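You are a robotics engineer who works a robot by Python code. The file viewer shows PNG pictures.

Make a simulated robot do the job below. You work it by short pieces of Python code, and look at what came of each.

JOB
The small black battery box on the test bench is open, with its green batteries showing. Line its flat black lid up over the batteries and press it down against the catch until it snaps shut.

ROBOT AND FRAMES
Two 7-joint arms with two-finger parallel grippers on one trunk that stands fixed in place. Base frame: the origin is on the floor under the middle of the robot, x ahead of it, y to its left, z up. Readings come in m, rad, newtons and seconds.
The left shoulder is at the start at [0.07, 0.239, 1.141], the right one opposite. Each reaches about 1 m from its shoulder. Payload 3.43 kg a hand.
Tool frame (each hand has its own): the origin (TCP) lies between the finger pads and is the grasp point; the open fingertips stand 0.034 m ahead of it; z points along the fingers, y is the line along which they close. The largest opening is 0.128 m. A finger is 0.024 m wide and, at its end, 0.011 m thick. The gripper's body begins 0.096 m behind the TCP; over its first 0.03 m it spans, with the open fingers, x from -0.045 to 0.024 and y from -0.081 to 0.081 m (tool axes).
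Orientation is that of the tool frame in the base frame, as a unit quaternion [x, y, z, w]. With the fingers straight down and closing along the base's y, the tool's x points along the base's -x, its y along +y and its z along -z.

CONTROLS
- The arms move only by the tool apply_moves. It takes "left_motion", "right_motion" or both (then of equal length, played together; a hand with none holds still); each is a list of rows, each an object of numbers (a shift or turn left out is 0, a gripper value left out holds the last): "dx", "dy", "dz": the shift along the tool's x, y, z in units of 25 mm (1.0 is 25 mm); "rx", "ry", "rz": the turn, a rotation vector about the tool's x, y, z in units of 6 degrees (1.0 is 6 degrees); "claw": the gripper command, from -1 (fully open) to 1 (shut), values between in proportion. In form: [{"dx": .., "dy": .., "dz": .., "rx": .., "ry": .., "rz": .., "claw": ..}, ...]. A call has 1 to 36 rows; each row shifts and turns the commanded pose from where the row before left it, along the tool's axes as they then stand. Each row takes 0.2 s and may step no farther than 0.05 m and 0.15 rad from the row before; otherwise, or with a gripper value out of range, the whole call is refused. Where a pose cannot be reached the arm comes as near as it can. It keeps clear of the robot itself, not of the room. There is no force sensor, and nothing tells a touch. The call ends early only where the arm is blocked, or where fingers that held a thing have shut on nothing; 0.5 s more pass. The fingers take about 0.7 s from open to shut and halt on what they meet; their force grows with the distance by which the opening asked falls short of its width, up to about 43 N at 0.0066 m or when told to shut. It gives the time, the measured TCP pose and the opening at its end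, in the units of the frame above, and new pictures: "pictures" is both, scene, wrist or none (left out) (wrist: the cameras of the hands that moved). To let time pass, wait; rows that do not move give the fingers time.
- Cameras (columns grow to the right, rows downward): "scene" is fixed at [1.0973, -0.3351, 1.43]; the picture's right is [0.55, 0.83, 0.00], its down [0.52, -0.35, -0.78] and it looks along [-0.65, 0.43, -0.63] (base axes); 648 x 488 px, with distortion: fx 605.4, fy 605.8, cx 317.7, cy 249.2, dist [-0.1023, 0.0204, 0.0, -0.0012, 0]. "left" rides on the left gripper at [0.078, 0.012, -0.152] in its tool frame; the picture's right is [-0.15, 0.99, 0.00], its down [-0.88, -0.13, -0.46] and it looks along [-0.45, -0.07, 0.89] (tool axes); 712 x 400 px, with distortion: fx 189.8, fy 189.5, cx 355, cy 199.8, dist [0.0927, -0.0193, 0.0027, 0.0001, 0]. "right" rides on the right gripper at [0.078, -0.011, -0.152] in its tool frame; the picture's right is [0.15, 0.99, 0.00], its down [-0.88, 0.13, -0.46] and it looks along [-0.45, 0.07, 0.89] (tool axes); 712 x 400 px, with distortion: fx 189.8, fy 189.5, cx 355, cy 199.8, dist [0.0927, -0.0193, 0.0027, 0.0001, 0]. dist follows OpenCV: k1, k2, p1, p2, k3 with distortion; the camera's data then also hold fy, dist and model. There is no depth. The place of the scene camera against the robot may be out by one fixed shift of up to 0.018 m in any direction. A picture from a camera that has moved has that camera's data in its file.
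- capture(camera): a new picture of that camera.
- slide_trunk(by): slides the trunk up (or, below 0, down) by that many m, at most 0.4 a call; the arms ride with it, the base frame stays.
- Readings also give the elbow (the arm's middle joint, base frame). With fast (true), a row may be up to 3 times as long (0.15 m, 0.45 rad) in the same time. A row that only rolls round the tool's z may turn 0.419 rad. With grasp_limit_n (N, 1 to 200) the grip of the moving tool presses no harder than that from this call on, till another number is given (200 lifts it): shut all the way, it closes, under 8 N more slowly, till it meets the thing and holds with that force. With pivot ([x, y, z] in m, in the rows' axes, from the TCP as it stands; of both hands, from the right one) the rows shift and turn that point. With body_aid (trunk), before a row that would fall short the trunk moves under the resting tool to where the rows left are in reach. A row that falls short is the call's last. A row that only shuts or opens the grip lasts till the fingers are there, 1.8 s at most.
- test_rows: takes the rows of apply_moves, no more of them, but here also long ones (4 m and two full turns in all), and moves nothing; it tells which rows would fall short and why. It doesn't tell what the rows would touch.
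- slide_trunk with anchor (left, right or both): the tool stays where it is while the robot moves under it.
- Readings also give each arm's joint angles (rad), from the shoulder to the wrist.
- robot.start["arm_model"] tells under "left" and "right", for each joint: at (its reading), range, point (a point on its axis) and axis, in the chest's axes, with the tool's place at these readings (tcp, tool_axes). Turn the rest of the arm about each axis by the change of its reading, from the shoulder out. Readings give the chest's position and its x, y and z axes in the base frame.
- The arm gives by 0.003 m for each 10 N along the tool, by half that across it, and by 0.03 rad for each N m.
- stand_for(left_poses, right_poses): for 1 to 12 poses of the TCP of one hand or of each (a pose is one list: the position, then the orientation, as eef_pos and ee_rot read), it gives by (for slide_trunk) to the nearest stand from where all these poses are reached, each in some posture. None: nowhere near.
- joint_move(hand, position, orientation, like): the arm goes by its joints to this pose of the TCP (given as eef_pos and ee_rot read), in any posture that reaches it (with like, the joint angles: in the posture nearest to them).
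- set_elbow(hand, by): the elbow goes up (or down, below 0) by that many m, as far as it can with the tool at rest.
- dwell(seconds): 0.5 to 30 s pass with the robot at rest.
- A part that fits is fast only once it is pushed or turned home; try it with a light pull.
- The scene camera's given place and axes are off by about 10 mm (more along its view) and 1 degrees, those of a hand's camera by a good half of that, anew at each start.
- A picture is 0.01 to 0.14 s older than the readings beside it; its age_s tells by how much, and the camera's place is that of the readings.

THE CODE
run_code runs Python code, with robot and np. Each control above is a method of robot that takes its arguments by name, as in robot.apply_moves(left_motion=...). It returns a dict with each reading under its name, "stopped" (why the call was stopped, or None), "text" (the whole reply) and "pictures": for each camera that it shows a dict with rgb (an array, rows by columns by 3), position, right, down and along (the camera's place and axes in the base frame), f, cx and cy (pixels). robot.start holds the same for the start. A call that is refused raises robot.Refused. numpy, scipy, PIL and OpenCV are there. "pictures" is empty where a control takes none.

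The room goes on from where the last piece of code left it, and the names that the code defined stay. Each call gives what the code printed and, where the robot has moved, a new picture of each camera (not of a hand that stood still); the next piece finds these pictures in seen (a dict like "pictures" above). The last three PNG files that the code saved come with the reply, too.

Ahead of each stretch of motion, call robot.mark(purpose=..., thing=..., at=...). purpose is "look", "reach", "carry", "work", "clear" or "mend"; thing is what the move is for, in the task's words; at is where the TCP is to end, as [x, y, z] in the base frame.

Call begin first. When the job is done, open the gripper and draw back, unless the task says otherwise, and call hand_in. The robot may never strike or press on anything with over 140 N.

Request:
begin()

```text
The code runs in /workdir/runs/start0.
time: 0.0
left_eef_pos: [0.6618, 0.3283, 1.0897]
left_ee_rot: [0.0, 1.0, 0.0, -0.001]
left_opening: 0.1279
left_joint angles: [1.66, 0.737, -1.192, 1.44, -1.562, 2.012, -2.423]
left_elbow: [0.4042, 0.5049, 1.184]
right_eef_pos: [0.65, -0.3145, 1.001]
right_ee_rot: [0.0, 1.0, 0.0, 0.0]
right_opening: 0.1281
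right_joint angles: [1.4, 0.737, -1.012, 1.581, -1.709, 2.009, -2.365]
right_elbow: [0.404, -0.5087, 1.1005]
trunk travel left (down, up): [-0.621, 0.319]
chest position: [0.0048, 0.0002, 1.1416]
chest axes: [[1.0, -0.0002, -0.0046], [0.0002, 1.0, 0.0], [0.0046, 0.0, 1.0]]
at 0 s; pictures: scene, right, left
```

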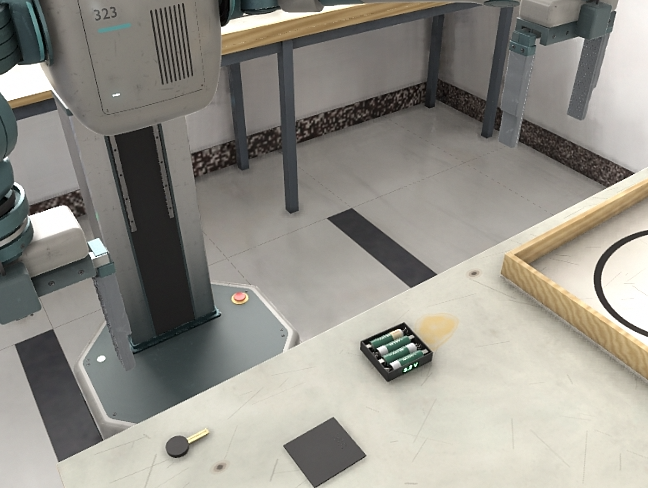

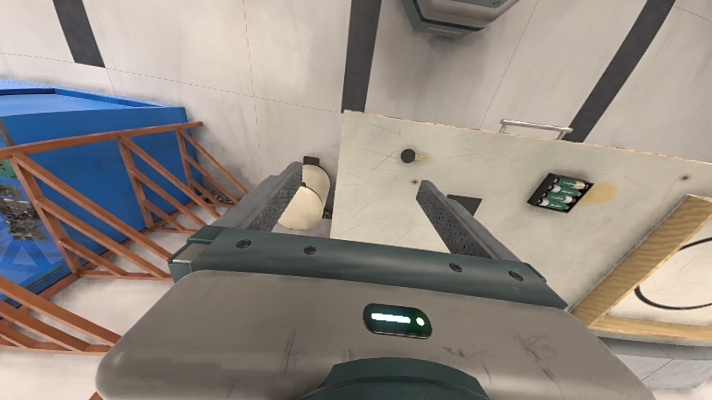

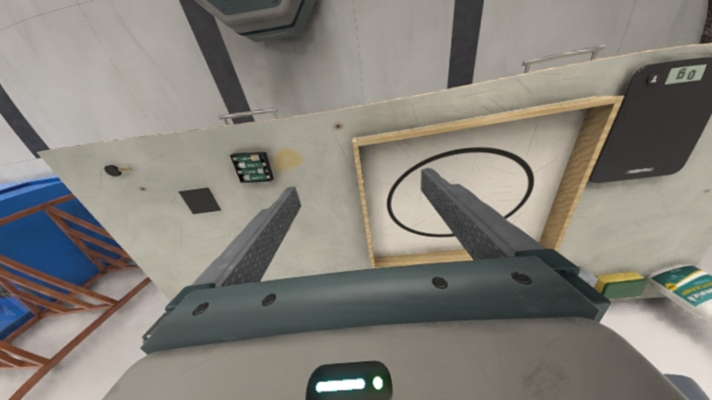

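```python
import cv2, json
from PIL import Image
S=robot.start
print(S.keys())
for k,p in S['pictures'].items():
    print(k,{a:b for a,b in p.items() if a!='rgb'})
print(S['arm_model'])
def crop(p,x0,y0,x1,y1,s,name):
    im=p['rgb'] if isinstance(p,dict) else p
    c=cv2.resize(np.asarray(im)[y0:y1,x0:x1].astype(np.uint8),None,fx=s,fy=s,interpolation=cv2.INTER_CUBIC)
    Image.fromarray(c).save(name)
P0=S['pictures']
crop(P0['scene'],345,305,455,395,9,'a.png')
crop(P0['scene'],270,405,380,488,9,'b.png')
crop(P0['right'],510,160,610,225,10,'c.png')
```

```text
dict_keys(['stopped', 'text', 'time', 'left_eef_pos', 'left_ee_rot', 'left_opening', 'left_joint angles', 'left_elbow', 'right_eef_pos', 'right_ee_rot', 'right_opening', 'right_joint angles', 'right_elbow', 'trunk travel left (down, up)', 'chest position', 'chest axes', 'pictures', 'arm_model'])
scene {'position': array([ 1.0973, -0.3351,  1.43  ]), 'right': array([0.5522, 0.8337, 0.    ]), 'down': array([ 0.5241, -0.3471, -0.7777]), 'along': array([-0.6484,  0.4295, -0.6286]), 'f': 605.4, 'cx': 317.7, 'cy': 249.2, 'fy': 605.8, 'dist': array([-0.1023,  0.0204,  0.    , -0.0012,  0.    ]), 'model': 'radial', 'age_s': 0.022}
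right {'position': array([ 0.572 , -0.3268,  1.1531]), 'right': array([-1.479e-01,  9.890e-01,  9.000e-04]), 'down': array([0.8808, 0.1313, 0.4548]), 'along': array([ 0.4497,  0.0681, -0.8906]), 'f': 189.8, 'cx': 355.0, 'cy': 199.8, 'fy': 189.5, 'dist': array([ 0.0927, -0.0193,  0.0027,  0.0001,  0.    ]), 'model': 'radial', 'age_s': 0.015}
left {'position': array([0.5833, 0.3402, 1.2423]), 'right': array([1.470e-01, 9.892e-01, 5.000e-04]), 'down': array([ 0.8806, -0.1311,  0.4554]), 'along': array([ 0.4505, -0.0665, -0.8903]), 'f': 189.8, 'cx': 355.0, 'cy': 199.8, 'fy': 189.5, 'dist': array([ 0.0927, -0.0193,  0.0027,  0.0001,  0.    ]), 'model': 'radial', 'age_s': 0.029}
{'left': {'at': [1.66051, 0.73583, -1.19119, 1.44059, -1.56172, 2.01254, -2.42287], 'range': [[-1.15192, 2.96706], [-0.40143, 2.56563], [-2.56563, 2.56563], [0.03491, 2.51327], [-2.86234, 2.86234], [-2.00713, 2.00713], [-3.00197, 3.00197]], 'point': [[0.0647, 0.1633, 0.0007], [0.0647, 0.2394, 0.0007], [0.1596, 0.3257, 0.0096], [0.4, 0.5045, 0.0445], [0.4943, 0.465, 0.0916], [0.6492, 0.3287, 0.1907], [0.6496, 0.3287, 0.1357]], 'axis': [[0.0, -1.0, 0.0], [-0.0942, 0.0, 0.9956], [-0.738, -0.6712, -0.0698], [0.3351, -0.2746, -0.9013], [-0.6767, 0.5955, -0.433], [0.6587, 0.7524, 0.0055], [-0.0082, -0.0001, 1.0]], 'slides': [False, False, False, False, False, False, False], 'tcp': [0.6511, 0.3287, -0.0453], 'tool_axes': [[-1.0, 0.0003, -0.0082], [0.0003, 1.0, 0.0001], [0.0082, 0.0001, -1.0]]}, 'right': {'at': [1.3994, 0.73723, -1.01142, 1.58162, -1.70868, 2.00957, -2.36475], 'range': [[-1.15192, 2.96706], [-0.40143, 2.56563], [-2.56563, 2.56563], [0.03491, 2.51327], [-2.86234, 2.86234], [-2.00713, 2.00713], [-3.00197, 3.00197]], 'point': [[0.0647, -0.1633, 0.0007], [0.0647, -0.2395, 0.0007], [0.1586, -0.3259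, -0.0151], [0.3987, -0.507, -0.038], [0.4919, -0.4603, 0.0045], [0.6389, -0.315, 0.1029], [0.6393, -0.315, 0.0479]], 'axis': [[0.0, -1.0, 0.0], [-0.166, 0.0, -0.9861], [0.7301, -0.6722, -0.1229], [-0.2111, -0.3929, 0.895], [0.642, 0.6347, 0.43], [-0.701, 0.7131, -0.0059], [0.0082, -0.0002, -1.0]], 'slides': [False, False, False, False, False, False, False], 'tcp': [0.6408, -0.3151, -0.1331], 'tool_axes': [[-1.0, -0.0001, -0.0082], [-0.0001, 1.0, -0.0002], [0.0082, -0.0002, -1.0]]}}
at 0 s; pictures: a.png, b.png, c.png
```

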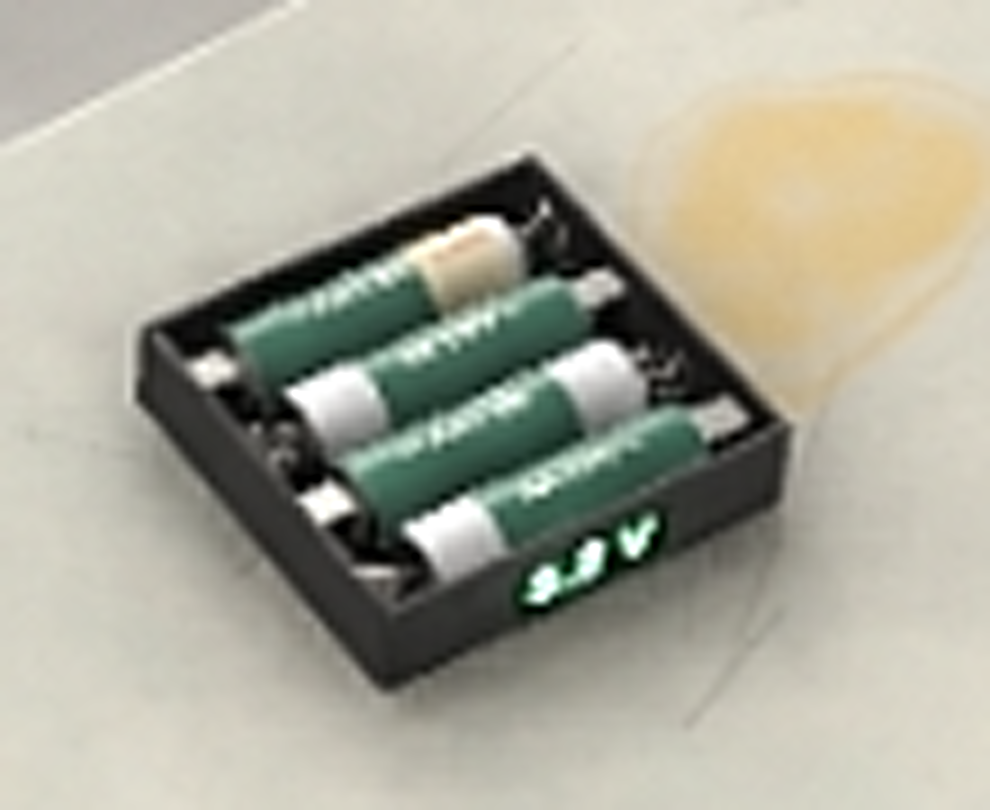

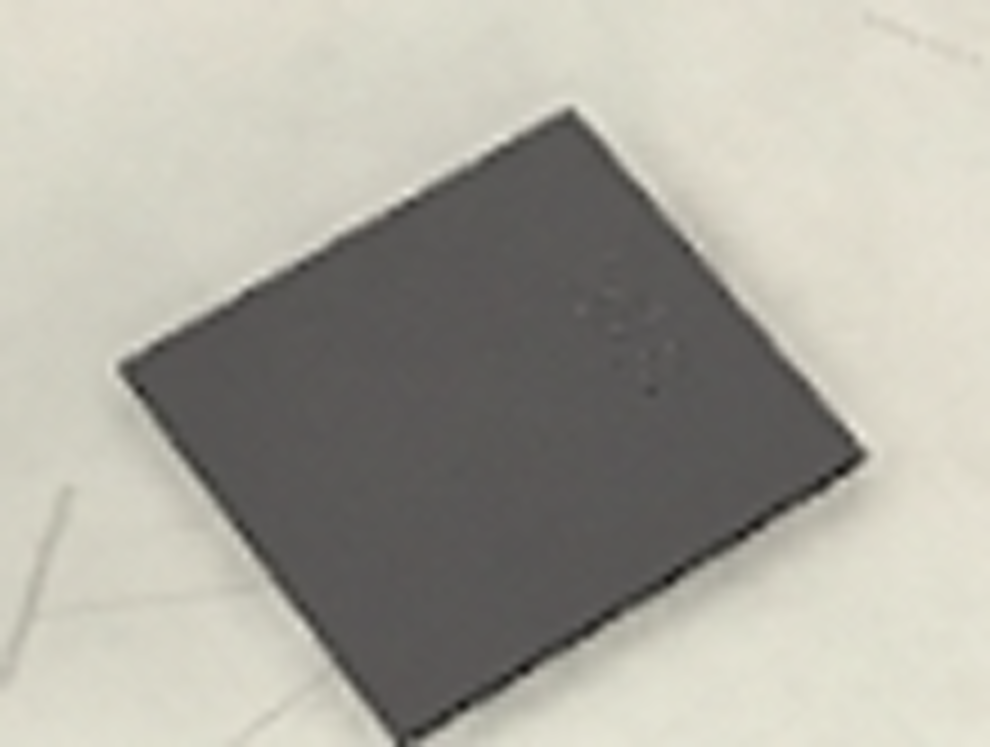

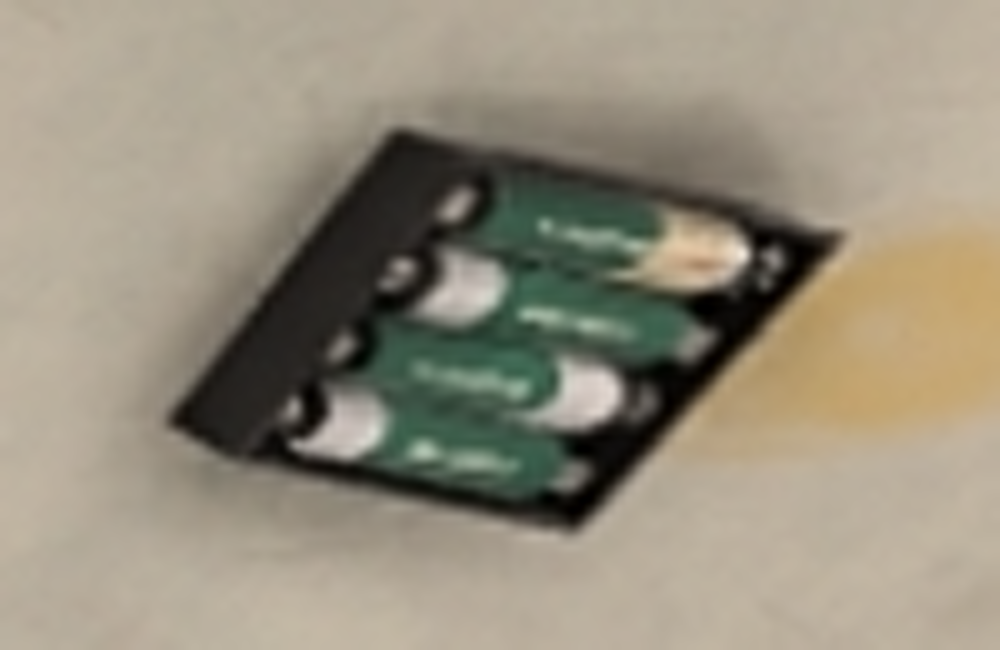

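```python
from scipy.spatial.transform import Rotation as Rot
from scipy.optimize import least_squares
def K(p): return np.array([[p['f'],0,p['cx']],[0,p['fy'],p['cy']],[0,0,1.]])
def Rc(p): return np.array([p['right'],p['down'],p['along']]).T
def ray(p,uv):
    n=cv2.undistortPointsIter(np.array([[uv]],float),K(p),np.array(p['dist'],float),None,None,(3,100,1e-9))[0,0]
    d=Rc(p)@np.array([n[0],n[1],1]); return np.array(p['position']),d/np.linalg.norm(d)
def proj(p,X):
    X=np.atleast_2d(X); c=(X-np.array(p['position']))@Rc(p)
    return cv2.projectPoints(c.astype(float),np.zeros(3),np.zeros(3),K(p),np.array(p['dist'],float))[0][:,0]
def onz(p,uv,z):
    o,d=ray(p,uv); return o+d*(z-o[2])/d[2]
def tri(obs):
    A=np.zeros((3,3));b=np.zeros(3)
    for p,uv in obs:
        o,d=ray(p,uv);M=np.eye(3)-np.outer(d,d);A+=M;b+=M@o
    X=np.linalg.solve(A,b)
    return X,[np.round(proj(p,X)[0]-uv,1) for p,uv in obs]
np.set_printoptions(precision=4,suppress=True)
crop(P0['left'],170,140,290,225,9,'a.png')
crop(P0['right'],330,100,500,230,6,'b.png')
crop(P0['scene'],40,400,260,488,5,'c.png')
print(tri([(P0['scene'],(473.5,273)),(P0['left'],(338,126)),(P0['right'],(685,178))]))
print(tri([(P0['scene'],(220,467)),(P0['left'],(142.5,189)),(P0['right'],(414.5,182))]))
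print(tri([(P0['scene'],(58,462)),(P0['left'],(39,152)),(P0['right'],(344,111))]))
```

```text
(array([0.6216, 0.2928, 0.7844]), [array([ 3.4, -2.5]), array([-1.6, -1.7]), array([-5.1,  0.2])])
(array([ 0.704 , -0.201 ,  0.7852]), [array([ 10. , -10.7]), array([-0.4, -1.3]), array([-9. ,  1.2])])
(array([ 0.5931, -0.3628,  0.7796]), [array([14.3, -8.3]), array([ 0.4, -0.9]), array([-11.2,   0.4])])
at 0 s; pictures: a.png, b.png, c.png
```

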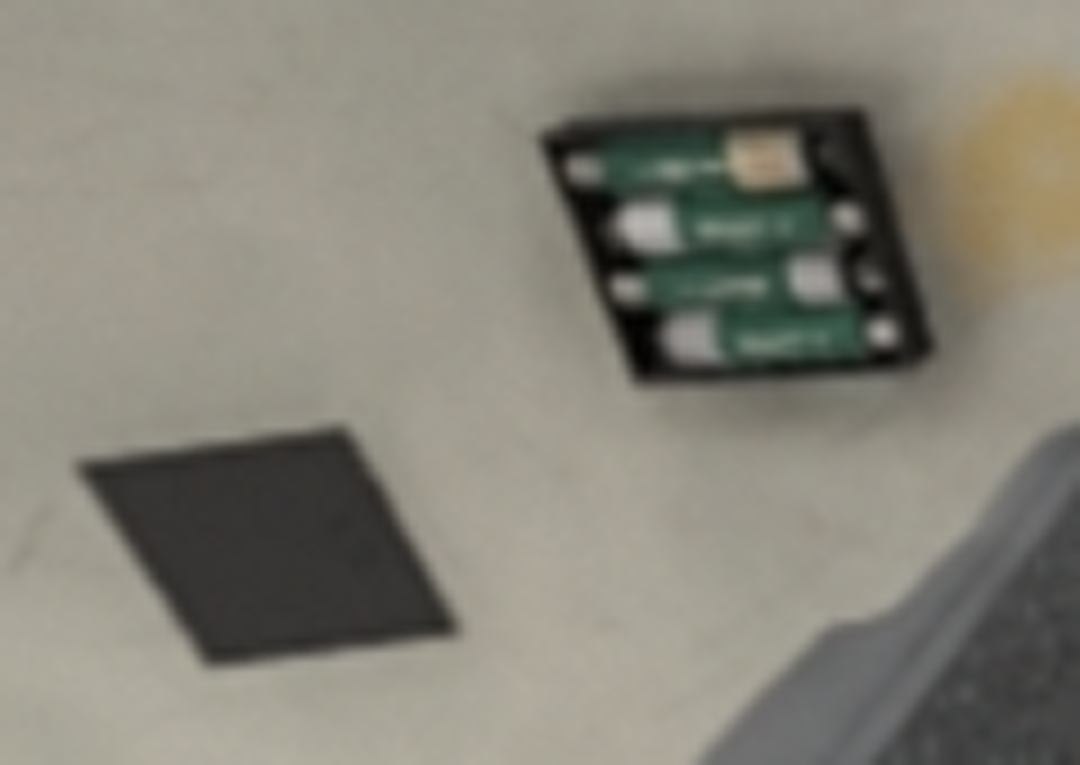

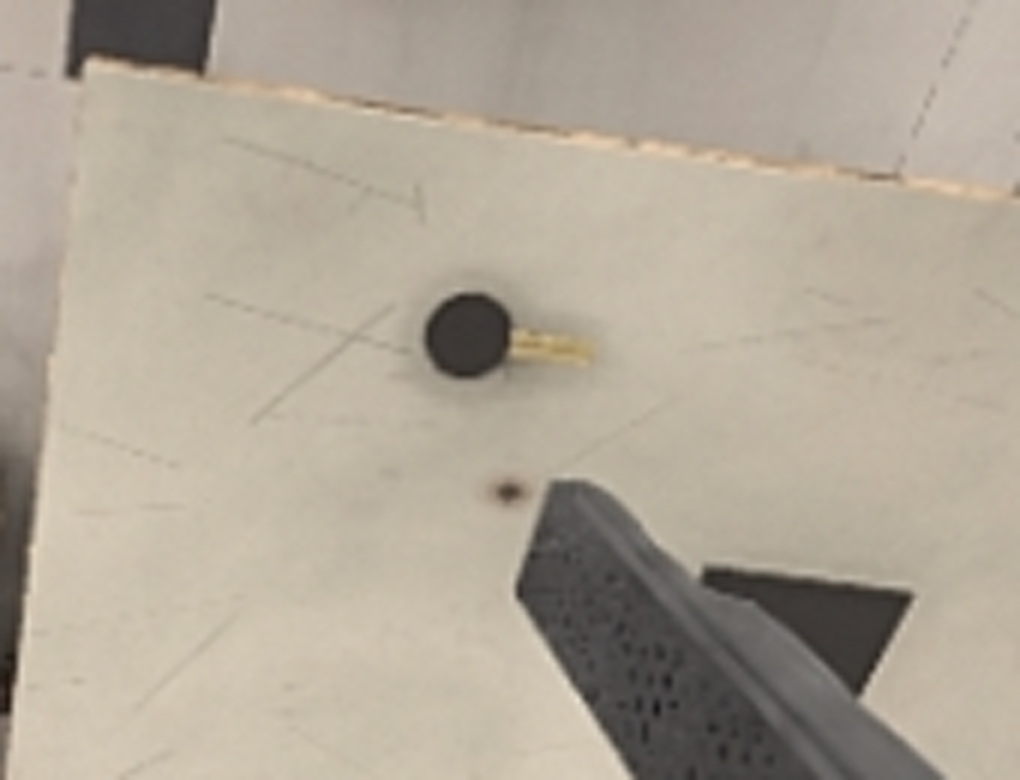

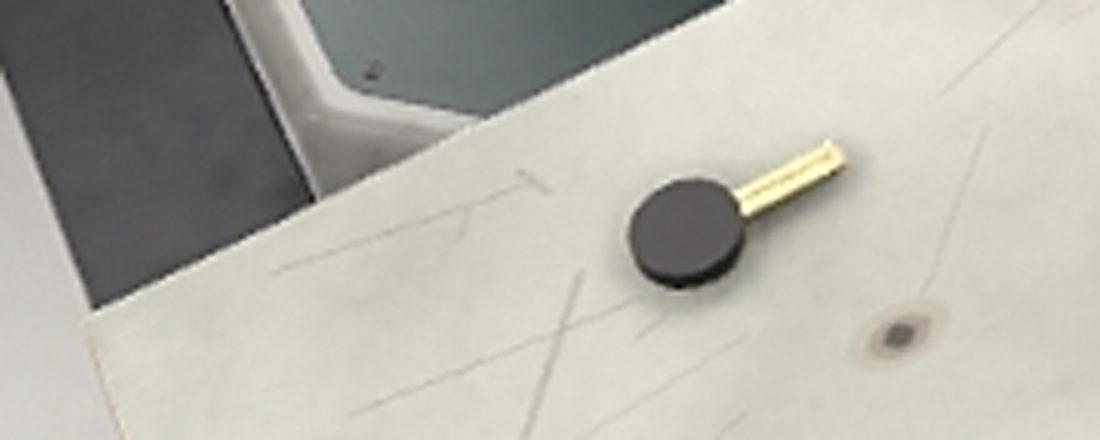

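```python
def c2p(x0,y0,s,u,v): return (x0+(u+0.5)/s-0.5,y0+(v+0.5)/s-0.5)
sc=P0['scene'];L0=P0['left'];R0=P0['right']
obs0={
'spotL':{'scene':(473.5,273),'left':(338,126),'right':(685,178)},
'spotR':{'scene':c2p(40,400,5,899,335),'left':(142.5,189),'right':c2p(330,100,6,509,491)},
'corner':{'scene':c2p(40,400,5,84,316),'left':(39,152),'right':c2p(330,100,6,86,60)},
'key':{'scene':c2p(40,400,5,686,227),'right':c2p(330,100,6,468,335)},
'lid0':{'scene':c2p(270,405,9,118,366),'left':c2p(170,140,9,76,464),'right':c2p(330,100,6,706,566)},
'lid1':{'scene':c2p(270,405,9,572,105),'left':c2p(170,140,9,346,426),'right':c2p(330,100,6,915,594)},
'lid2':{'scene':c2p(270,405,9,868,450),'left':c2p(170,140,9,461,633)},
'lid3':{'scene':c2p(270,405,9,403,737),'left':c2p(170,140,9,206,667)},
'box0':{'scene':c2p(345,305,9,142,326),'left':c2p(170,140,9,540,134)},
'box1':{'scene':c2p(345,305,9,533,152),'right':c2p(510,160,10,847,233)},
'box2':{'scene':c2p(345,305,9,793,425),'right':c2p(510,160,10,577,535),'left':c2p(170,140,9,918,368)},
'box3':{'scene':c2p(345,305,9,392,612),'left':c2p(170,140,9,636,385)},
}
def pert(p,e):
    q=dict(p);R=Rot.from_rotvec(e[3:]).as_matrix()@Rc(p)
    q['position']=np.array(p['position'])+e[:3];q['right'],q['down'],q['along']=R.T;return q
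names=list(obs0);cams=['scene','left','right']
X0=np.array([tri([(P0[c],uv) for c,uv in obs0[n].items()])[0] for n in names])
def res(x):
    e=x[:18].reshape(3,6);X=x[18:].reshape(-1,3);r=[]
    C={c:pert(P0[c],e[i]) for i,c in enumerate(cams)}
    for n,Xn in zip(names,X):
        for c,uv in obs0[n].items(): r+=list((proj(C[c],Xn)[0]-uv)/0.5)
    r+=list(e[0]/np.array([.01]*3+[.012]*3))+list(e[1]/np.array([.004]*3+[.007]*3))+list(e[2]/np.array([.004]*3+[.007]*3))
    z=X[0,2]
    r+=[(X[i,2]-z)/.0005 for i in (1,2)]+[(X[i,2]-z-.002)/.001 for i in (4,5,6,7)]+[(X[i,2]-X[8,2])/.0005 for i in (9,10,11)]
    return np.array(r)
s=least_squares(res,np.r_[np.zeros(18),X0.ravel()])
print(s.cost,s.x[:18].reshape(3,6))
X=s.x[18:].reshape(-1,3)
for n,x in zip(names,X):print(n,x)
for o in (4,8):
    for i in range(4):
        d=X[o+(i+1)%4]-X[o+i];print(np.linalg.norm(d),np.degrees(np.arctan2(d[1],d[0])))
    print(X[o:o+4].mean(0))
```

```text
15.227561890311714 [[-0.0185  0.023  -0.0189  0.0046  0.0096 -0.0155]
 [ 0.0004  0.0033 -0.0013 -0.0036  0.0069 -0.002 ]
 [ 0.0026 -0.007   0.0043  0.0062 -0.0033  0.0021]]
spotL [0.6222 0.2981 0.7922]
spotR [ 0.7005 -0.1903  0.7926]
corner [ 0.5909 -0.3479  0.7919]
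key [ 0.6498 -0.2196  0.7972]
lid0 [ 0.7176 -0.1155  0.7942]
lid1 [ 0.7174 -0.0426  0.7942]
lid2 [ 0.7831 -0.0427  0.7942]
lid3 [ 0.7829 -0.1151  0.7945]
box0 [0.6467 0.0524 0.8087]
box1 [0.6523 0.1245 0.8086]
box2 [0.7179 0.1192 0.8087]
box3 [0.7115 0.0476 0.8089]
0.0728991688098395 90.17007568646326
0.06576809198552158 -0.11645935361098722
0.07237633044391634 -90.18618291968457
0.06531823438296505 -179.65805193358025
[ 0.7503 -0.079   0.7942]
0.07232854237133061 85.55899973863093
0.06582723959803793 -4.569364910051028
0.07190239973305726 -95.11383353833217
0.06498357711680608 175.80929786751022
[0.6821 0.0859 0.8087]
at 0 s; pictures: none, as the robot has not moved
```

```python
from scipy.spatial.transform import Slerp
def Rdown(yaw): return Rot.from_euler('z',yaw,degrees=True)*Rot.from_quat([0,1,0,0])
def claw(w): return float(np.clip(1-w/0.064,-1,1))
cmd={'p':np.array(S['right_eef_pos'],float),'R':Rot.from_quat(S['right_ee_rot']),'c':-1.0}
def rows_from(poses):
    p,R=cmd['p'],cmd['R'];rows=[]
    for q,Q,c in poses:
        d=R.inv().apply(q-p)/0.025;r=np.degrees((R.inv()*Q).as_rotvec())/6
        row=dict(zip(['dx','dy','dz','rx','ry','rz'],map(float,np.r_[d,r])))
        if c is not None: row['claw']=float(c)
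        rows.append(row);p,R=q,Q
    return rows
def ease(n):
    t=np.arange(1,n+1)/n;return t*t*(3-2*t)
def line(p1,R1,n,c1=None):
    sl=Slerp([0,1],Rot.concatenate([cmd['R'],R1]))
    return [(cmd['p']+(np.array(p1)-cmd['p'])*u,sl(min(u,1)),None if c1 is None else cmd['c']+(c1-cmd['c'])*u) for u in ease(n)]
LOG=[S]
def go(poses,**kw):
    r=robot.apply_moves(right_motion=rows_from(poses),pictures='both',**kw)
    cmd['p'],cmd['R']=poses[-1][0],poses[-1][1]
    for _,_,c in poses:
        if c is not None: cmd['c']=c
    LOG.append(r)
    print(len(LOG)-1,'stopped',r['stopped'],'t',r['time'],'cmd',cmd['p'],'meas',r['right_eef_pos'],'err mm',(np.array(r['right_eef_pos'])-cmd['p'])*1e3,'rot err deg',np.degrees((Rot.from_quat(r['right_ee_rot'])*cmd['R'].inv()).as_rotvec()),'open',r['right_opening'],r['right_joint angles'],r['chest position'])
    return r
path=line([0.750,-0.079,0.905],Rdown(0),10,claw(0.096))
t=robot.test_rows(right_motion=rows_from(path+[(np.array([.75,-.079,.826]),Rdown(0),None),(np.array([.75,-.079,.87]),Rdown(0),None),(np.array([.682,.086,.87]),Rdown(-4.6),None),(np.array([.682,.086,.835]),Rdown(-4.6),None)]))
print(t['text'])
```

```text
every row is in reach
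at 0 s; pictures: scene
```

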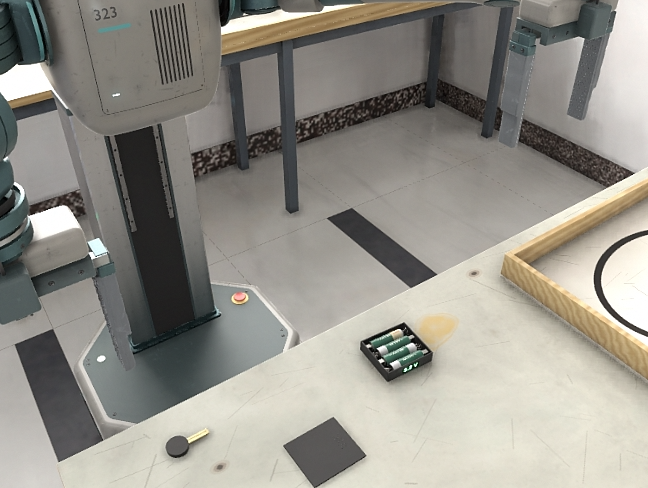

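```python
def avgcap(cam,n=6):
    rs=[robot.capture(camera=cam) for _ in range(n)]
    ps=[r['pictures'][cam] for r in rs]
    q=dict(ps[-1]);q['rgb']=np.mean([np.asarray(p['rgb'],float) for p in ps],0);return q
V=[]
def snap(r):
    V.append({'p':np.array(r['right_eef_pos']),'R':Rot.from_quat(r['right_ee_rot']),'w':r['right_opening'],'scene':avgcap('scene'),'right':avgcap('right')})
snap(S)
robot.mark(purpose='reach',thing='flat black lid',at=[0.750,-0.079,0.905])
r=go(path);snap(r)
crop(V[-1]['right'],230,90,560,290,4,'a.png')
crop(V[-1]['scene'],230,250,470,488,4,'b.png')
```

```text
1 stopped None t 3.4 cmd [ 0.75  -0.079  0.905] meas [0.749, -0.0788, 0.9062] err mm [-1.   0.2  1.2] rot err deg [-0.1146  0.     -0.1146] open 0.0961 [1.499, 0.229, -1.395, 1.072, -1.712, 1.676, -2.311] [0.0057, 0.001, 1.1395]
at 3 s; pictures: scene, right, a.png, b.png
```

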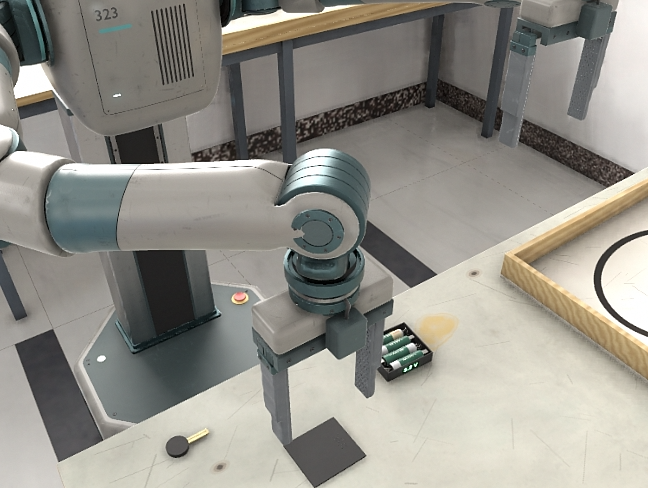

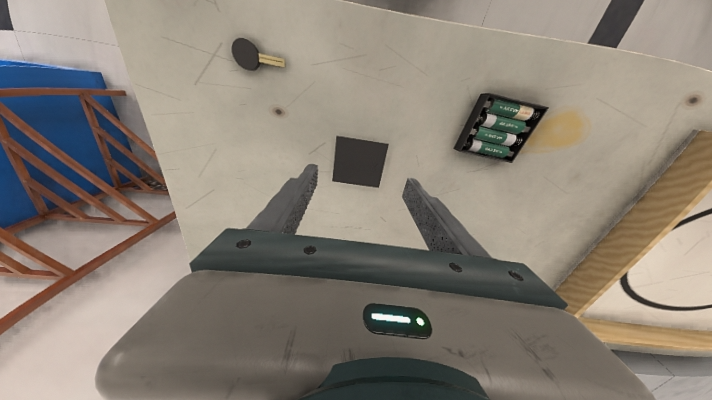

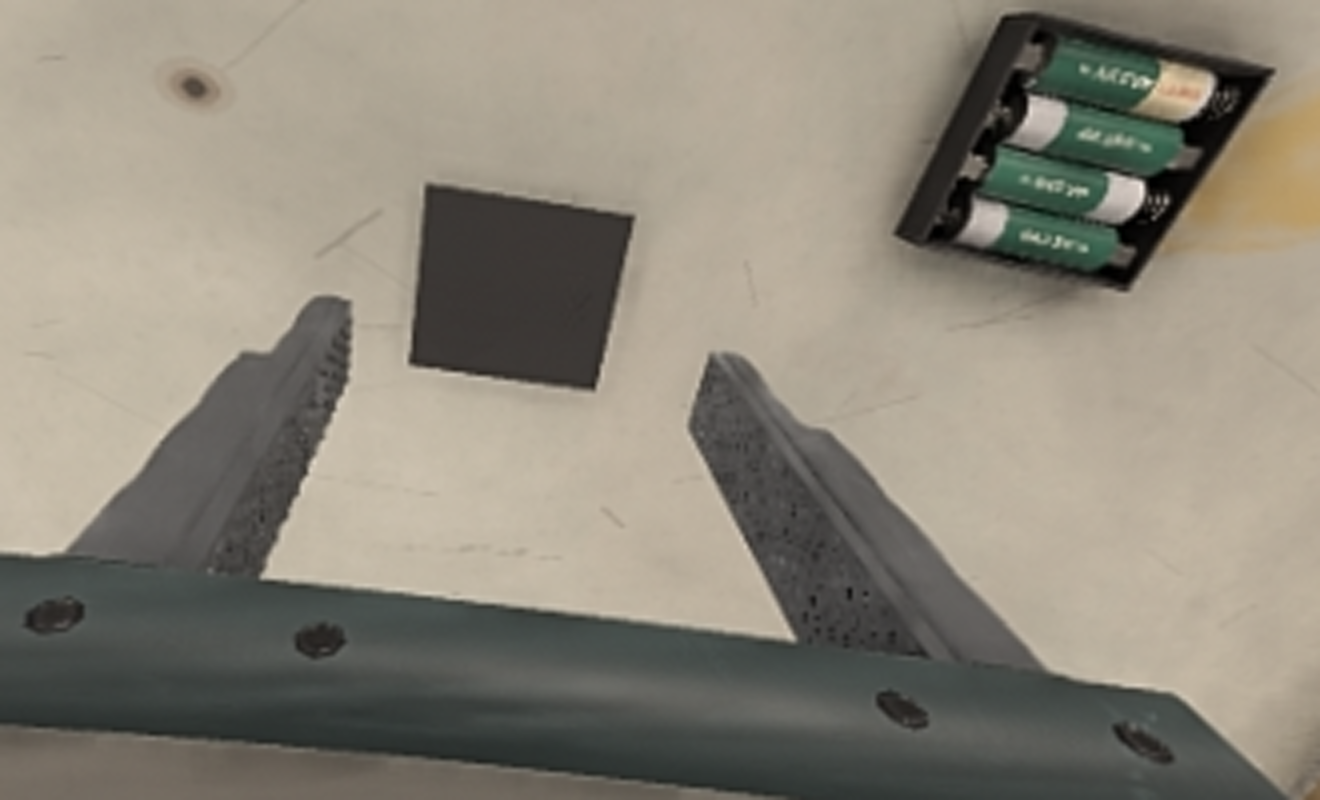

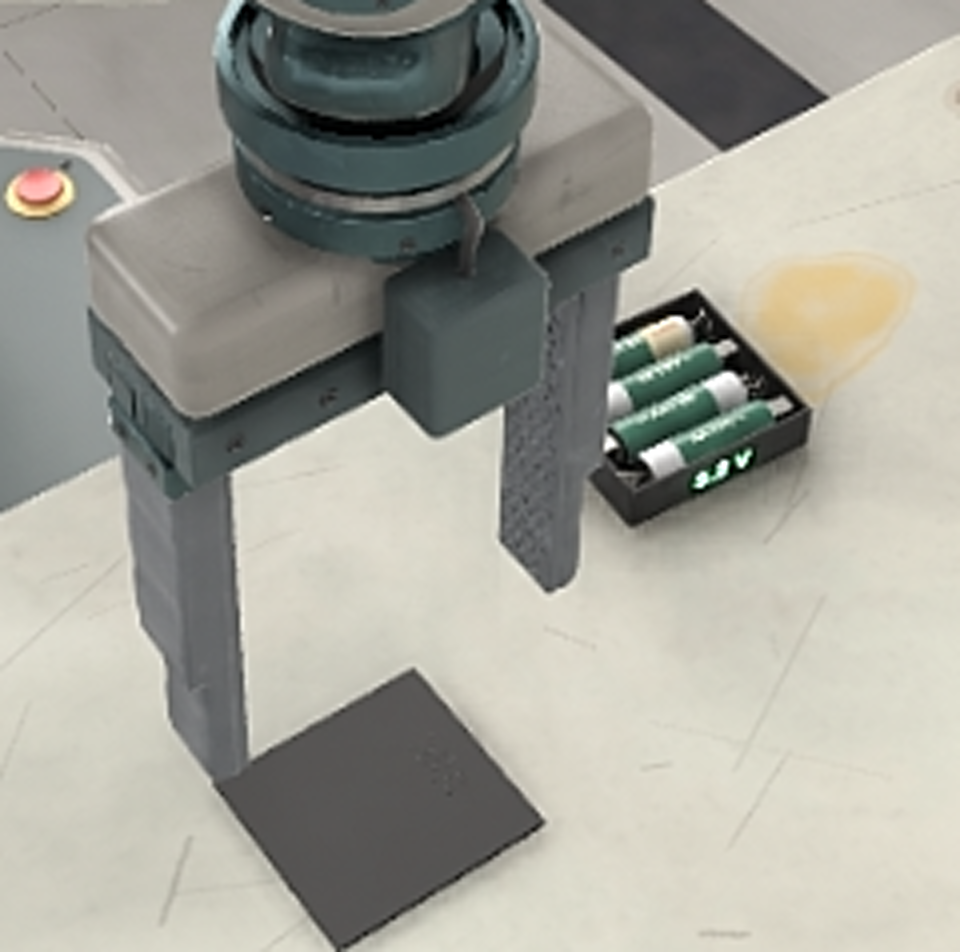

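```python
def tile(items,name,s=14,h=18,gam=1.0):
    ims=[]
    for p,(u,v) in items:
        x0,y0=int(u)-h,int(v)-h
        im=np.pad(np.asarray(p['rgb'],float),((50,50),(50,50),(0,0)))[y0+50:y0+50+2*h,x0+50:x0+50+2*h]
        im=255*(im/255)**gam
        c=np.clip(cv2.resize(im,None,fx=s,fy=s,interpolation=cv2.INTER_CUBIC),0,255).astype(np.uint8)
        ims.append(c);print(name,'origin',x0,y0)
    while len(ims)%2: ims.append(np.zeros_like(ims[0]))
    Image.fromarray(np.vstack([np.hstack(ims[i:i+2]) for i in range(0,len(ims),2)])).save(name)
tile([(V[0]['right'],(298,172)),(V[0]['right'],(424,190)),(V[1]['right'],(313,174)),(V[1]['right'],(410,188))],'a.png')
tile([(V[0]['scene'],(126,360)),(V[0]['scene'],(508,138)),(V[1]['scene'],(282,436)),(V[1]['scene'],(365,388))],'b.png')
im=V[1]['right']['rgb'];crop(255*(im/255)**0.55,445,85,560,175,10,'c.png')
```

```text
a.png origin 280 154
a.png origin 406 172
a.png origin 295 156
a.png origin 392 170
b.png origin 108 342
b.png origin 490 120
b.png origin 264 418
b.png origin 347 370
at 3 s; pictures: a.png, b.png, c.png
```

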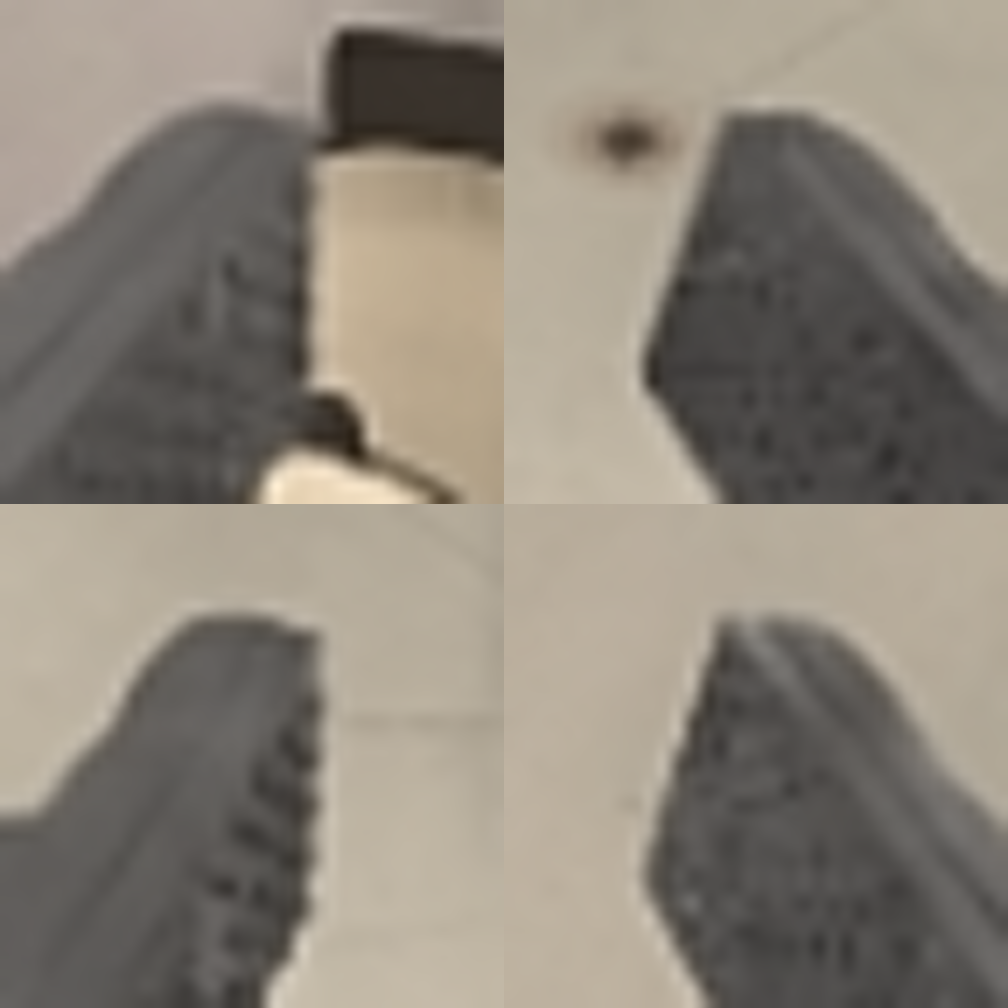

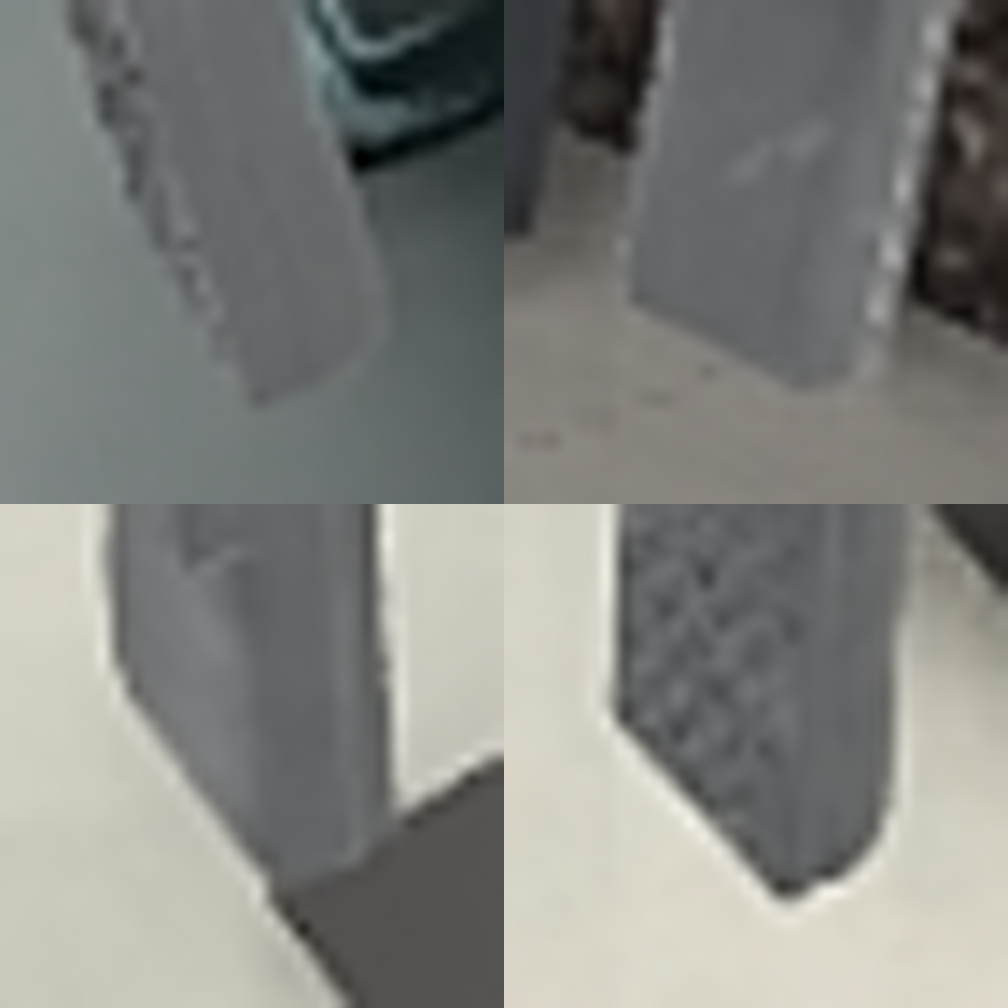

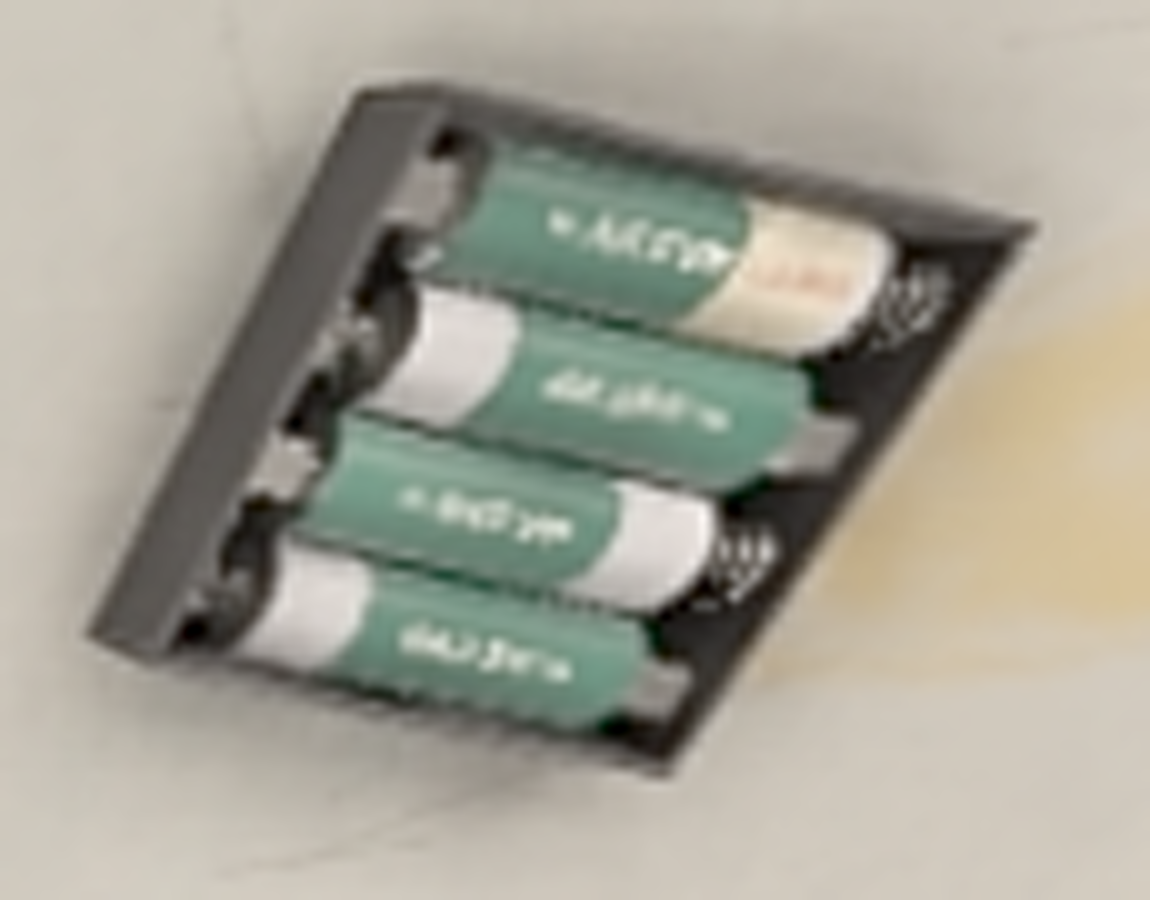

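```python
from scipy.ndimage import map_coordinates
# nominal mount
Mp=np.mean([v['R'].inv().apply(np.array(v['right']['position'])-v['p']) for v in V],0)
MR=Rot.concatenate([v['R'].inv()*Rot.from_matrix(Rc(v['right'])) for v in V]).mean()
print(Mp,MR.as_matrix().T)
LV=dict(P0['left'])
par={'sc':s.x[:6].copy(),'lf':s.x[6:12].copy(),'mt':np.zeros(6),'z':np.array([.792]),'lid':np.array([.7503,-.079,0.]),'box':np.array([.6821,.0859,np.radians(-4.6)]),
 'ld':np.array([.0655,.0725,.002]),'bd':np.array([.0655,.0725,.017]),'spotL':np.array([.6222,.2981]),'spotR':np.array([.7005,-.1903]),'corner':np.array([.5909,-.3479]),
 'fg':np.array([.0115,0.,0.]),'bias':np.zeros(3),'h0':np.zeros(6),'h1':np.zeros(6)}
def hand(P,i):
    e=P['h%d'%i];return V[i]['p']+e[:3],Rot.from_rotvec(e[3:])*V[i]['R']
def cam(P,c,i):
    if c=='scene': return pert(V[i]['scene'],P['sc'])
    if c=='left': return pert(LV,P['lf'])
    p,R=hand(P,i);q=dict(V[i]['right']);q['position']=p+R.apply(Mp+P['mt'][:3])
    q['right'],q['down'],q['along']=(R*Rot.from_rotvec(P['mt'][3:])*MR).as_matrix().T;return q
SG=np.array([[-1,-1],[-1,1],[1,1],[1,-1]])
def local(d): return np.array([[a*d[0]/2,b*d[1]/2,h*d[2]] for h in (1,0) for a,b in SG])
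def cub(P,o,i):
    if o in('lid','box'):
        q=P[o];d=P['ld' if o=='lid' else 'bd']
        return Rot.from_euler('z',q[2]).apply(local(d))+[q[0],q[1],P['z'][0]]
    if o.startswith('held'):
        p,R=hand(P,i);q=P[o]
        return p+R.apply((Rot.from_rotvec(q[3:])*Rdown(0)).apply(local(P['ld']))+q[:3])
    if o.startswith('free'):
        q=P[o];return Rot.from_rotvec(q[3:]).apply(local(P['ld']))+q[:3]
    if o.startswith('box'):
        q=P[o];return Rot.from_euler('z',q[2]).apply(local(P['bd']))+[q[0],q[1],P['z'][0]]
FACES=[(0,1,2,3),(4,5,6,7),(0,1,5,4),(1,2,6,5),(2,3,7,6),(3,0,4,7)]
def sil(C,o):
    cnt={};m=C.mean(0)
    for f in FACES:
        fc=C[list(f)].mean(0)
        if (fc-m)@(o-fc)>0:
            for k in range(4):
                e=tuple(sorted((f[k],f[(k+1)%4])));cnt[e]=cnt.get(e,0)+1
    return [e for e,n in cnt.items() if n==1]
def edges(P,c,i,o,rng=3.5,minc=50,bright=115):
    q=cam(P,c,i);C=cub(P,o,i);g=np.asarray(q['rgb'],float).mean(2);out=[];cen=proj(q,C.mean(0))[0]
    for a,b in sil(C,q['position']):
        ua,ub=proj(q,C[[a,b]]);Ln=np.linalg.norm(ub-ua)
        if Ln<6: continue
        n=np.array([-(ub-ua)[1],(ub-ua)[0]])/Ln
        if n@((ua+ub)/2-cen)<0:n=-n
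        for t in np.linspace(2.5/Ln,1-2.5/Ln,max(2,int(Ln/2))):
            u=proj(q,C[a]+(C[b]-C[a])*t)[0]
            if not(5<u[0]<g.shape[1]-6 and 5<u[1]<g.shape[0]-6):continue
            ss=np.arange(-rng-2,rng+2.01,.1);pr=map_coordinates(g,[u[1]+ss*n[1],u[0]+ss*n[0]],order=1)
            gr=pr[10:]-pr[:-10];k=np.argmax(gr[15:-15])+20
            lo,hi=pr[k-17],pr[k+17]
            if hi-lo<minc or hi<bright or lo>100:continue
            m=(lo+hi)/2;j=k-17+np.argmax(pr[k-17:k+18]>m)
            s0=ss[j-1]+.1*(m-pr[j-1])/(pr[j]-pr[j-1])
            out.append((a,b,t,*(u+s0*n),*n))
    return np.array(out)
def blob(p,uv,h=4):
    g=np.asarray(p['rgb'],float).mean(2);u,v=int(round(uv[0])),int(round(uv[1]));w=g[v-h:v+h+1,u-h:u+h+1]
    w=np.clip((w.max()+w.min())/2+10-w,0,None);yy,xx=np.mgrid[-h:h+1,-h:h+1];return (u+(w*xx).sum()/w.sum(),v+(w*yy).sum()/w.sum())
PT=[]
for n in('spotL','spotR'):
    PT+=[('scene',0,n,blob(V[0]['scene'],obs0[n]['scene']),.2),('right',0,n,blob(V[0]['right'],obs0[n]['right'],3),.2),('left',0,n,blob(LV,obs0[n]['left']),.3)]
for c in cams: PT.append((c,0,'corner',obs0['corner'][c],1.2))
PT+=[('right',1,'spotL',blob(V[1]['right'],(693,100),7),.25),('right',1,'spotR',blob(V[1]['right'],(278,111),6),.2)]
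T=lambda x0,y0,u,v:c2p(x0,y0,14,u%504,v%504)
PT+=[('right',0,(1,1),T(406,172,724,112),.5),('right',0,(-1,1),T(406,172,640,378),.5),('right',0,(1,-1),T(280,154,316,128),.8),
('right',1,(1,-1),T(295,156,326,632),.5),('right',1,(1,1),T(392,170,720,618),.5),('right',1,(-1,1),T(392,170,641,885),.5),('right',1,(-1,-1),T(295,156,314,905),.8),
('scene',0,(-1,1),T(108,342,252,410),.7),('scene',1,(-1,1),T(347,370,787,905),.5),('scene',1,(1,1),T(347,370,612,718),.5)]
def pt3(P,i,n):
    if isinstance(n,str): return np.r_[P[n],P['z']]
    p,R=hand(P,i);f=P['fg'];return p+R.apply([n[0]*f[0]+f[1],n[1]*(V[i]['w']/2+f[2]),.034])
ED={};EXTRA=[]
def resid(P,show=False):
    r=[];CC={}
    def cc(c,i):
        if (c,i) not in CC: CC[c,i]=cam(P,c,i)
        return CC[c,i]
    for c,i,n,uv,sg in PT:
        e=proj(cc(c,i),pt3(P,i,n))[0]-uv;r.append(e/sg)
        if show:print(c,i,n,np.round(e,2))
    for (c,i,o),E in ED.items():
        if len(E)==0: continue
        C=cub(P,o,i);a,b=E[:,0].astype(int),E[:,1].astype(int)
        e=((proj(cc(c,i),C[a]+(C[b]-C[a])*E[:,2:3])-E[:,3:5])*E[:,5:7]).sum(1)+P['bias'][cams.index(c)];r.append(e/.4)
        if show:print(c,i,o,len(e),'rms %.2f'%e.std(),{(int(x),int(y)):round(float(np.median(e[(a==x)&(b==y)])),2) for x,y in set(zip(a,b))})
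    r+=[P['sc']/([.012]*3+[.012]*3),P['lf']/([.004]*3+[.007]*3),P['mt']/([.004]*3+[.007]*3),(P['fg']-[.0115,0,0])/[.001,.0004,.0006],P['bias']/.3]
    r+=[P[k]/([.0003]*3+[.0012]*3) for k in P if k[0]=='h' and k[1:].isdigit()]
    r+=[np.atleast_1d(f(P)) for f in EXTRA]
    return np.concatenate(r)
def solve(show=True,keys=None):
    ks=keys or list(par);sz=np.cumsum([0]+[len(par[k]) for k in ks])
    un=lambda x:{**par,**{k:x[sz[j]:sz[j+1]] for j,k in enumerate(ks)}}
    o=least_squares(lambda x:resid(un(x)),np.concatenate([par[k] for k in ks]),loss='soft_l1',f_scale=1.5,x_scale='jac',max_nfev=40)
    par.update(un(o.x))
    if show:
        sd=np.sqrt(np.diag(np.linalg.pinv(o.jac.T@o.jac)));resid(par,True)
        for j,k in enumerate(ks):print(k,par[k],'+-',sd[sz[j]:sz[j+1]])
solve(False,['sc','lf','mt','z','spotL','spotR','corner','fg'])
print(par)
zz=par['z'][0]
par['lid'][:2]=np.mean([onz(cam(par,'scene',0),obs0['lid%d'%k]['scene'],zz+.002) for k in range(4)],0)[:2]
par['box'][:2]=np.mean([onz(cam(par,'scene',0),obs0['box%d'%k]['scene'],zz+.017) for k in range(4)],0)[:2]
EK=[('scene',0,'lid'),('scene',0,'box'),('left',0,'lid'),('left',0,'box'),('right',0,'box'),('right',1,'box'),('right',1,'lid')]
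for it in range(2):
    for k in EK: ED[k]=edges(par,*k,rng=3 if it==0 else 1.5)
    solve(it==1)
```

```text
[ 0.0776 -0.0126 -0.1528] [[ 0.1464  0.9892 -0.0007]
 [-0.8811  0.1301 -0.4546]
 [-0.4497  0.0672  0.8907]]
{'sc': array([-0.0242,  0.0266, -0.0147,  0.0017,  0.0032, -0.0123]), 'lf': array([ 0.0004, -0.0016, -0.0015, -0.0034,  0.0036, -0.0023]), 'mt': array([-0.0024, -0.0065, -0.0079, -0.0048, -0.0011, -0.0008]), 'z': array([0.7971]), 'lid': array([ 0.7503, -0.079 ,  0.    ]), 'box': array([ 0.6821,  0.0859, -0.0803]), 'ld': array([0.0655, 0.0725, 0.002 ]), 'bd': array([0.0655, 0.0725, 0.017 ]), 'spotL': array([0.6227, 0.2931]), 'spotR': array([ 0.7002, -0.1904]), 'corner': array([ 0.5917, -0.3473]), 'fg': array([0.0115, 0.    , 0.    ]), 'bias': array([0., 0., 0.]), 'h0': array([0., 0., 0., 0., 0., 0.]), 'h1': array([0., 0., 0., 0., 0., 0.])}
scene 0 spotL [-0.02  0.03]
right 0 spotL [0.   0.03]
left 0 spotL [-0.05  0.2 ]
scene 0 spotR [0.03 0.09]
right 0 spotR [ 0.02 -0.03]
left 0 spotR [ 0.21 -0.01]
scene 0 corner [-0.03 -0.2 ]
left 0 corner [-1.82  0.28]
right 0 corner [0.77 0.97]
right 1 spotL [ 0.07 -0.05]
right 1 spotR [-0.03 -0.09]
right 0 (1, 1) [0.06 0.01]
right 0 (-1, 1) [-0.24 -0.24]
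right 0 (1, -1) [ 0.16 -0.01]
right 1 (1, -1) [0.   0.29]
right 1 (1, 1) [-0.12 -0.1 ]
right 1 (-1, 1) [-0.06 -0.29]
right 1 (-1, -1) [-0.34  0.91]
scene 0 (-1, 1) [0.34 0.04]
scene 1 (-1, 1) [ 0.02 -0.05]
scene 1 (1, 1) [-0.01 -0.32]
scene 0 lid 102 rms 0.08 {(0, 1): -0.01, (6, 7): -0.03, (1, 2): -0.02, (4, 7): -0.02}
scene 0 box 74 rms 0.08 {(0, 1): 0.03, (1, 2): -0.01, (0, 4): -0.13, (6, 7): 0.11, (2, 6): 0.19, (4, 7): 0.05}
left 0 lid 55 rms 0.08 {(2, 3): 0.09, (4, 5): 0.04, (0, 3): 0.01, (5, 6): 0.01}
left 0 box 24 rms 0.22 {(2, 3): -0.09, (0, 3): 0.1}
right 0 box 62 rms 0.13 {(1, 2): -0.0, (1, 5): 0.4, (3, 7): 0.01, (2, 3): 0.01, (4, 5): -0.07, (4, 7): -0.0}
right 1 box 56 rms 0.14 {(0, 1): 0.02, (1, 2): 0.01, (0, 4): -0.11, (3, 7): -0.03, (2, 3): -0.08, (4, 7): -0.07}
right 1 lid 94 rms 0.09 {(2, 3): -0.01, (4, 5): 0.01, (1, 2): 0.03, (0, 3): 0.02}
sc [-0.0203  0.0268 -0.0175  0.0018  0.0108 -0.0123] +- [0.0027 0.0021 0.002  0.0025 0.0042 0.0028]
lf [-0.0016 -0.0009 -0.0021 -0.0055  0.0011 -0.0013] +- [0.0021 0.0017 0.0024 0.0033 0.0042 0.0025]
mt [-0.0022 -0.0067 -0.0085 -0.0051 -0.0015 -0.002 ] +- [0.0008 0.0004 0.0008 0.0016 0.0032 0.0021]
z [0.798] +- [0.0008]
lid [ 0.7497 -0.0801 -0.0005] +- [0.0006 0.0004 0.0031]
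box [ 0.6822  0.0828 -0.0835] +- [0.0007 0.0007 0.0034]
ld [0.0662 0.0723 0.0022] +- [0.0005 0.0004 0.0004]
bd [0.0659 0.0718 0.0165] +- [0.0004 0.0004 0.0003]
spotL [0.622 0.293] +- [0.001  0.0015]
spotR [ 0.7    -0.1904] +- [0.0006 0.0004]
corner [ 0.5913 -0.3472] +- [0.0015 0.0013]
fg [ 0.0116 -0.      0.0001] +- [0.0002 0.0004 0.0003]
bias [-0.1926 -0.2859 -0.2486] +- [0.1499 0.0944 0.1287]
h0 [ 0.     -0.      0.      0.0001 -0.0002 -0.0003] +- [0.0003 0.0003 0.0003 0.001  0.0012 0.001 ]
h1 [-0.      0.      0.      0.0002  0.0002  0.0001] +- [0.0003 0.0003 0.0003 0.001  0.0012 0.001 ]
at 3 s; pictures: none, as the robot has not moved
```

```python
robot.mark(purpose='reach',thing='flat black lid',at=[0.7497,-0.0801,0.838])
r=go(line([0.7503,-0.0802,0.8375],Rdown(0.05),5,claw(0.084)));snap(r)
par['h2']=np.zeros(6)
def overlay(c,i,objs,box,s,name,gam=1):
    q=cam(par,c,i);x0,y0,x1,y1=box
    im=np.clip(cv2.resize(255*(np.asarray(q['rgb'],float)[y0:y1,x0:x1]/255)**gam,None,fx=s,fy=s,interpolation=cv2.INTER_CUBIC),0,255).astype(np.uint8).copy()
    f=lambda X:np.round((proj(q,X)-[x0,y0]+.5)*s-.5).astype(int)
    for o in objs:
        for u in f(cub(par,o,i)): cv2.circle(im,tuple(map(int,u)),2,(255,0,0) if o.startswith('box') else (0,255,255),-1)
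    for n in SG: cv2.circle(im,tuple(map(int,f(pt3(par,i,tuple(n)))[0])),2,(255,255,0),-1)
    Image.fromarray(im).save(name)
overlay('right',2,['lid'],(300,130,430,230),8,'a.png')
overlay('scene',2,['lid'],(270,390,390,488),8,'b.png')
```

```text
2 stopped None t 4.8 cmd [ 0.7503 -0.0802  0.8375] meas [0.7501, -0.0788, 0.8394] err mm [-0.2  1.4  1.9] rot err deg [-0.2293  0.2291 -0.1646] open 0.0857 [1.417, 0.225, -1.433, 1.052, -1.756, 1.588, -2.325] [0.0058, 0.0011, 1.1395]
at 5 s; pictures: scene, right, a.png, b.png
```

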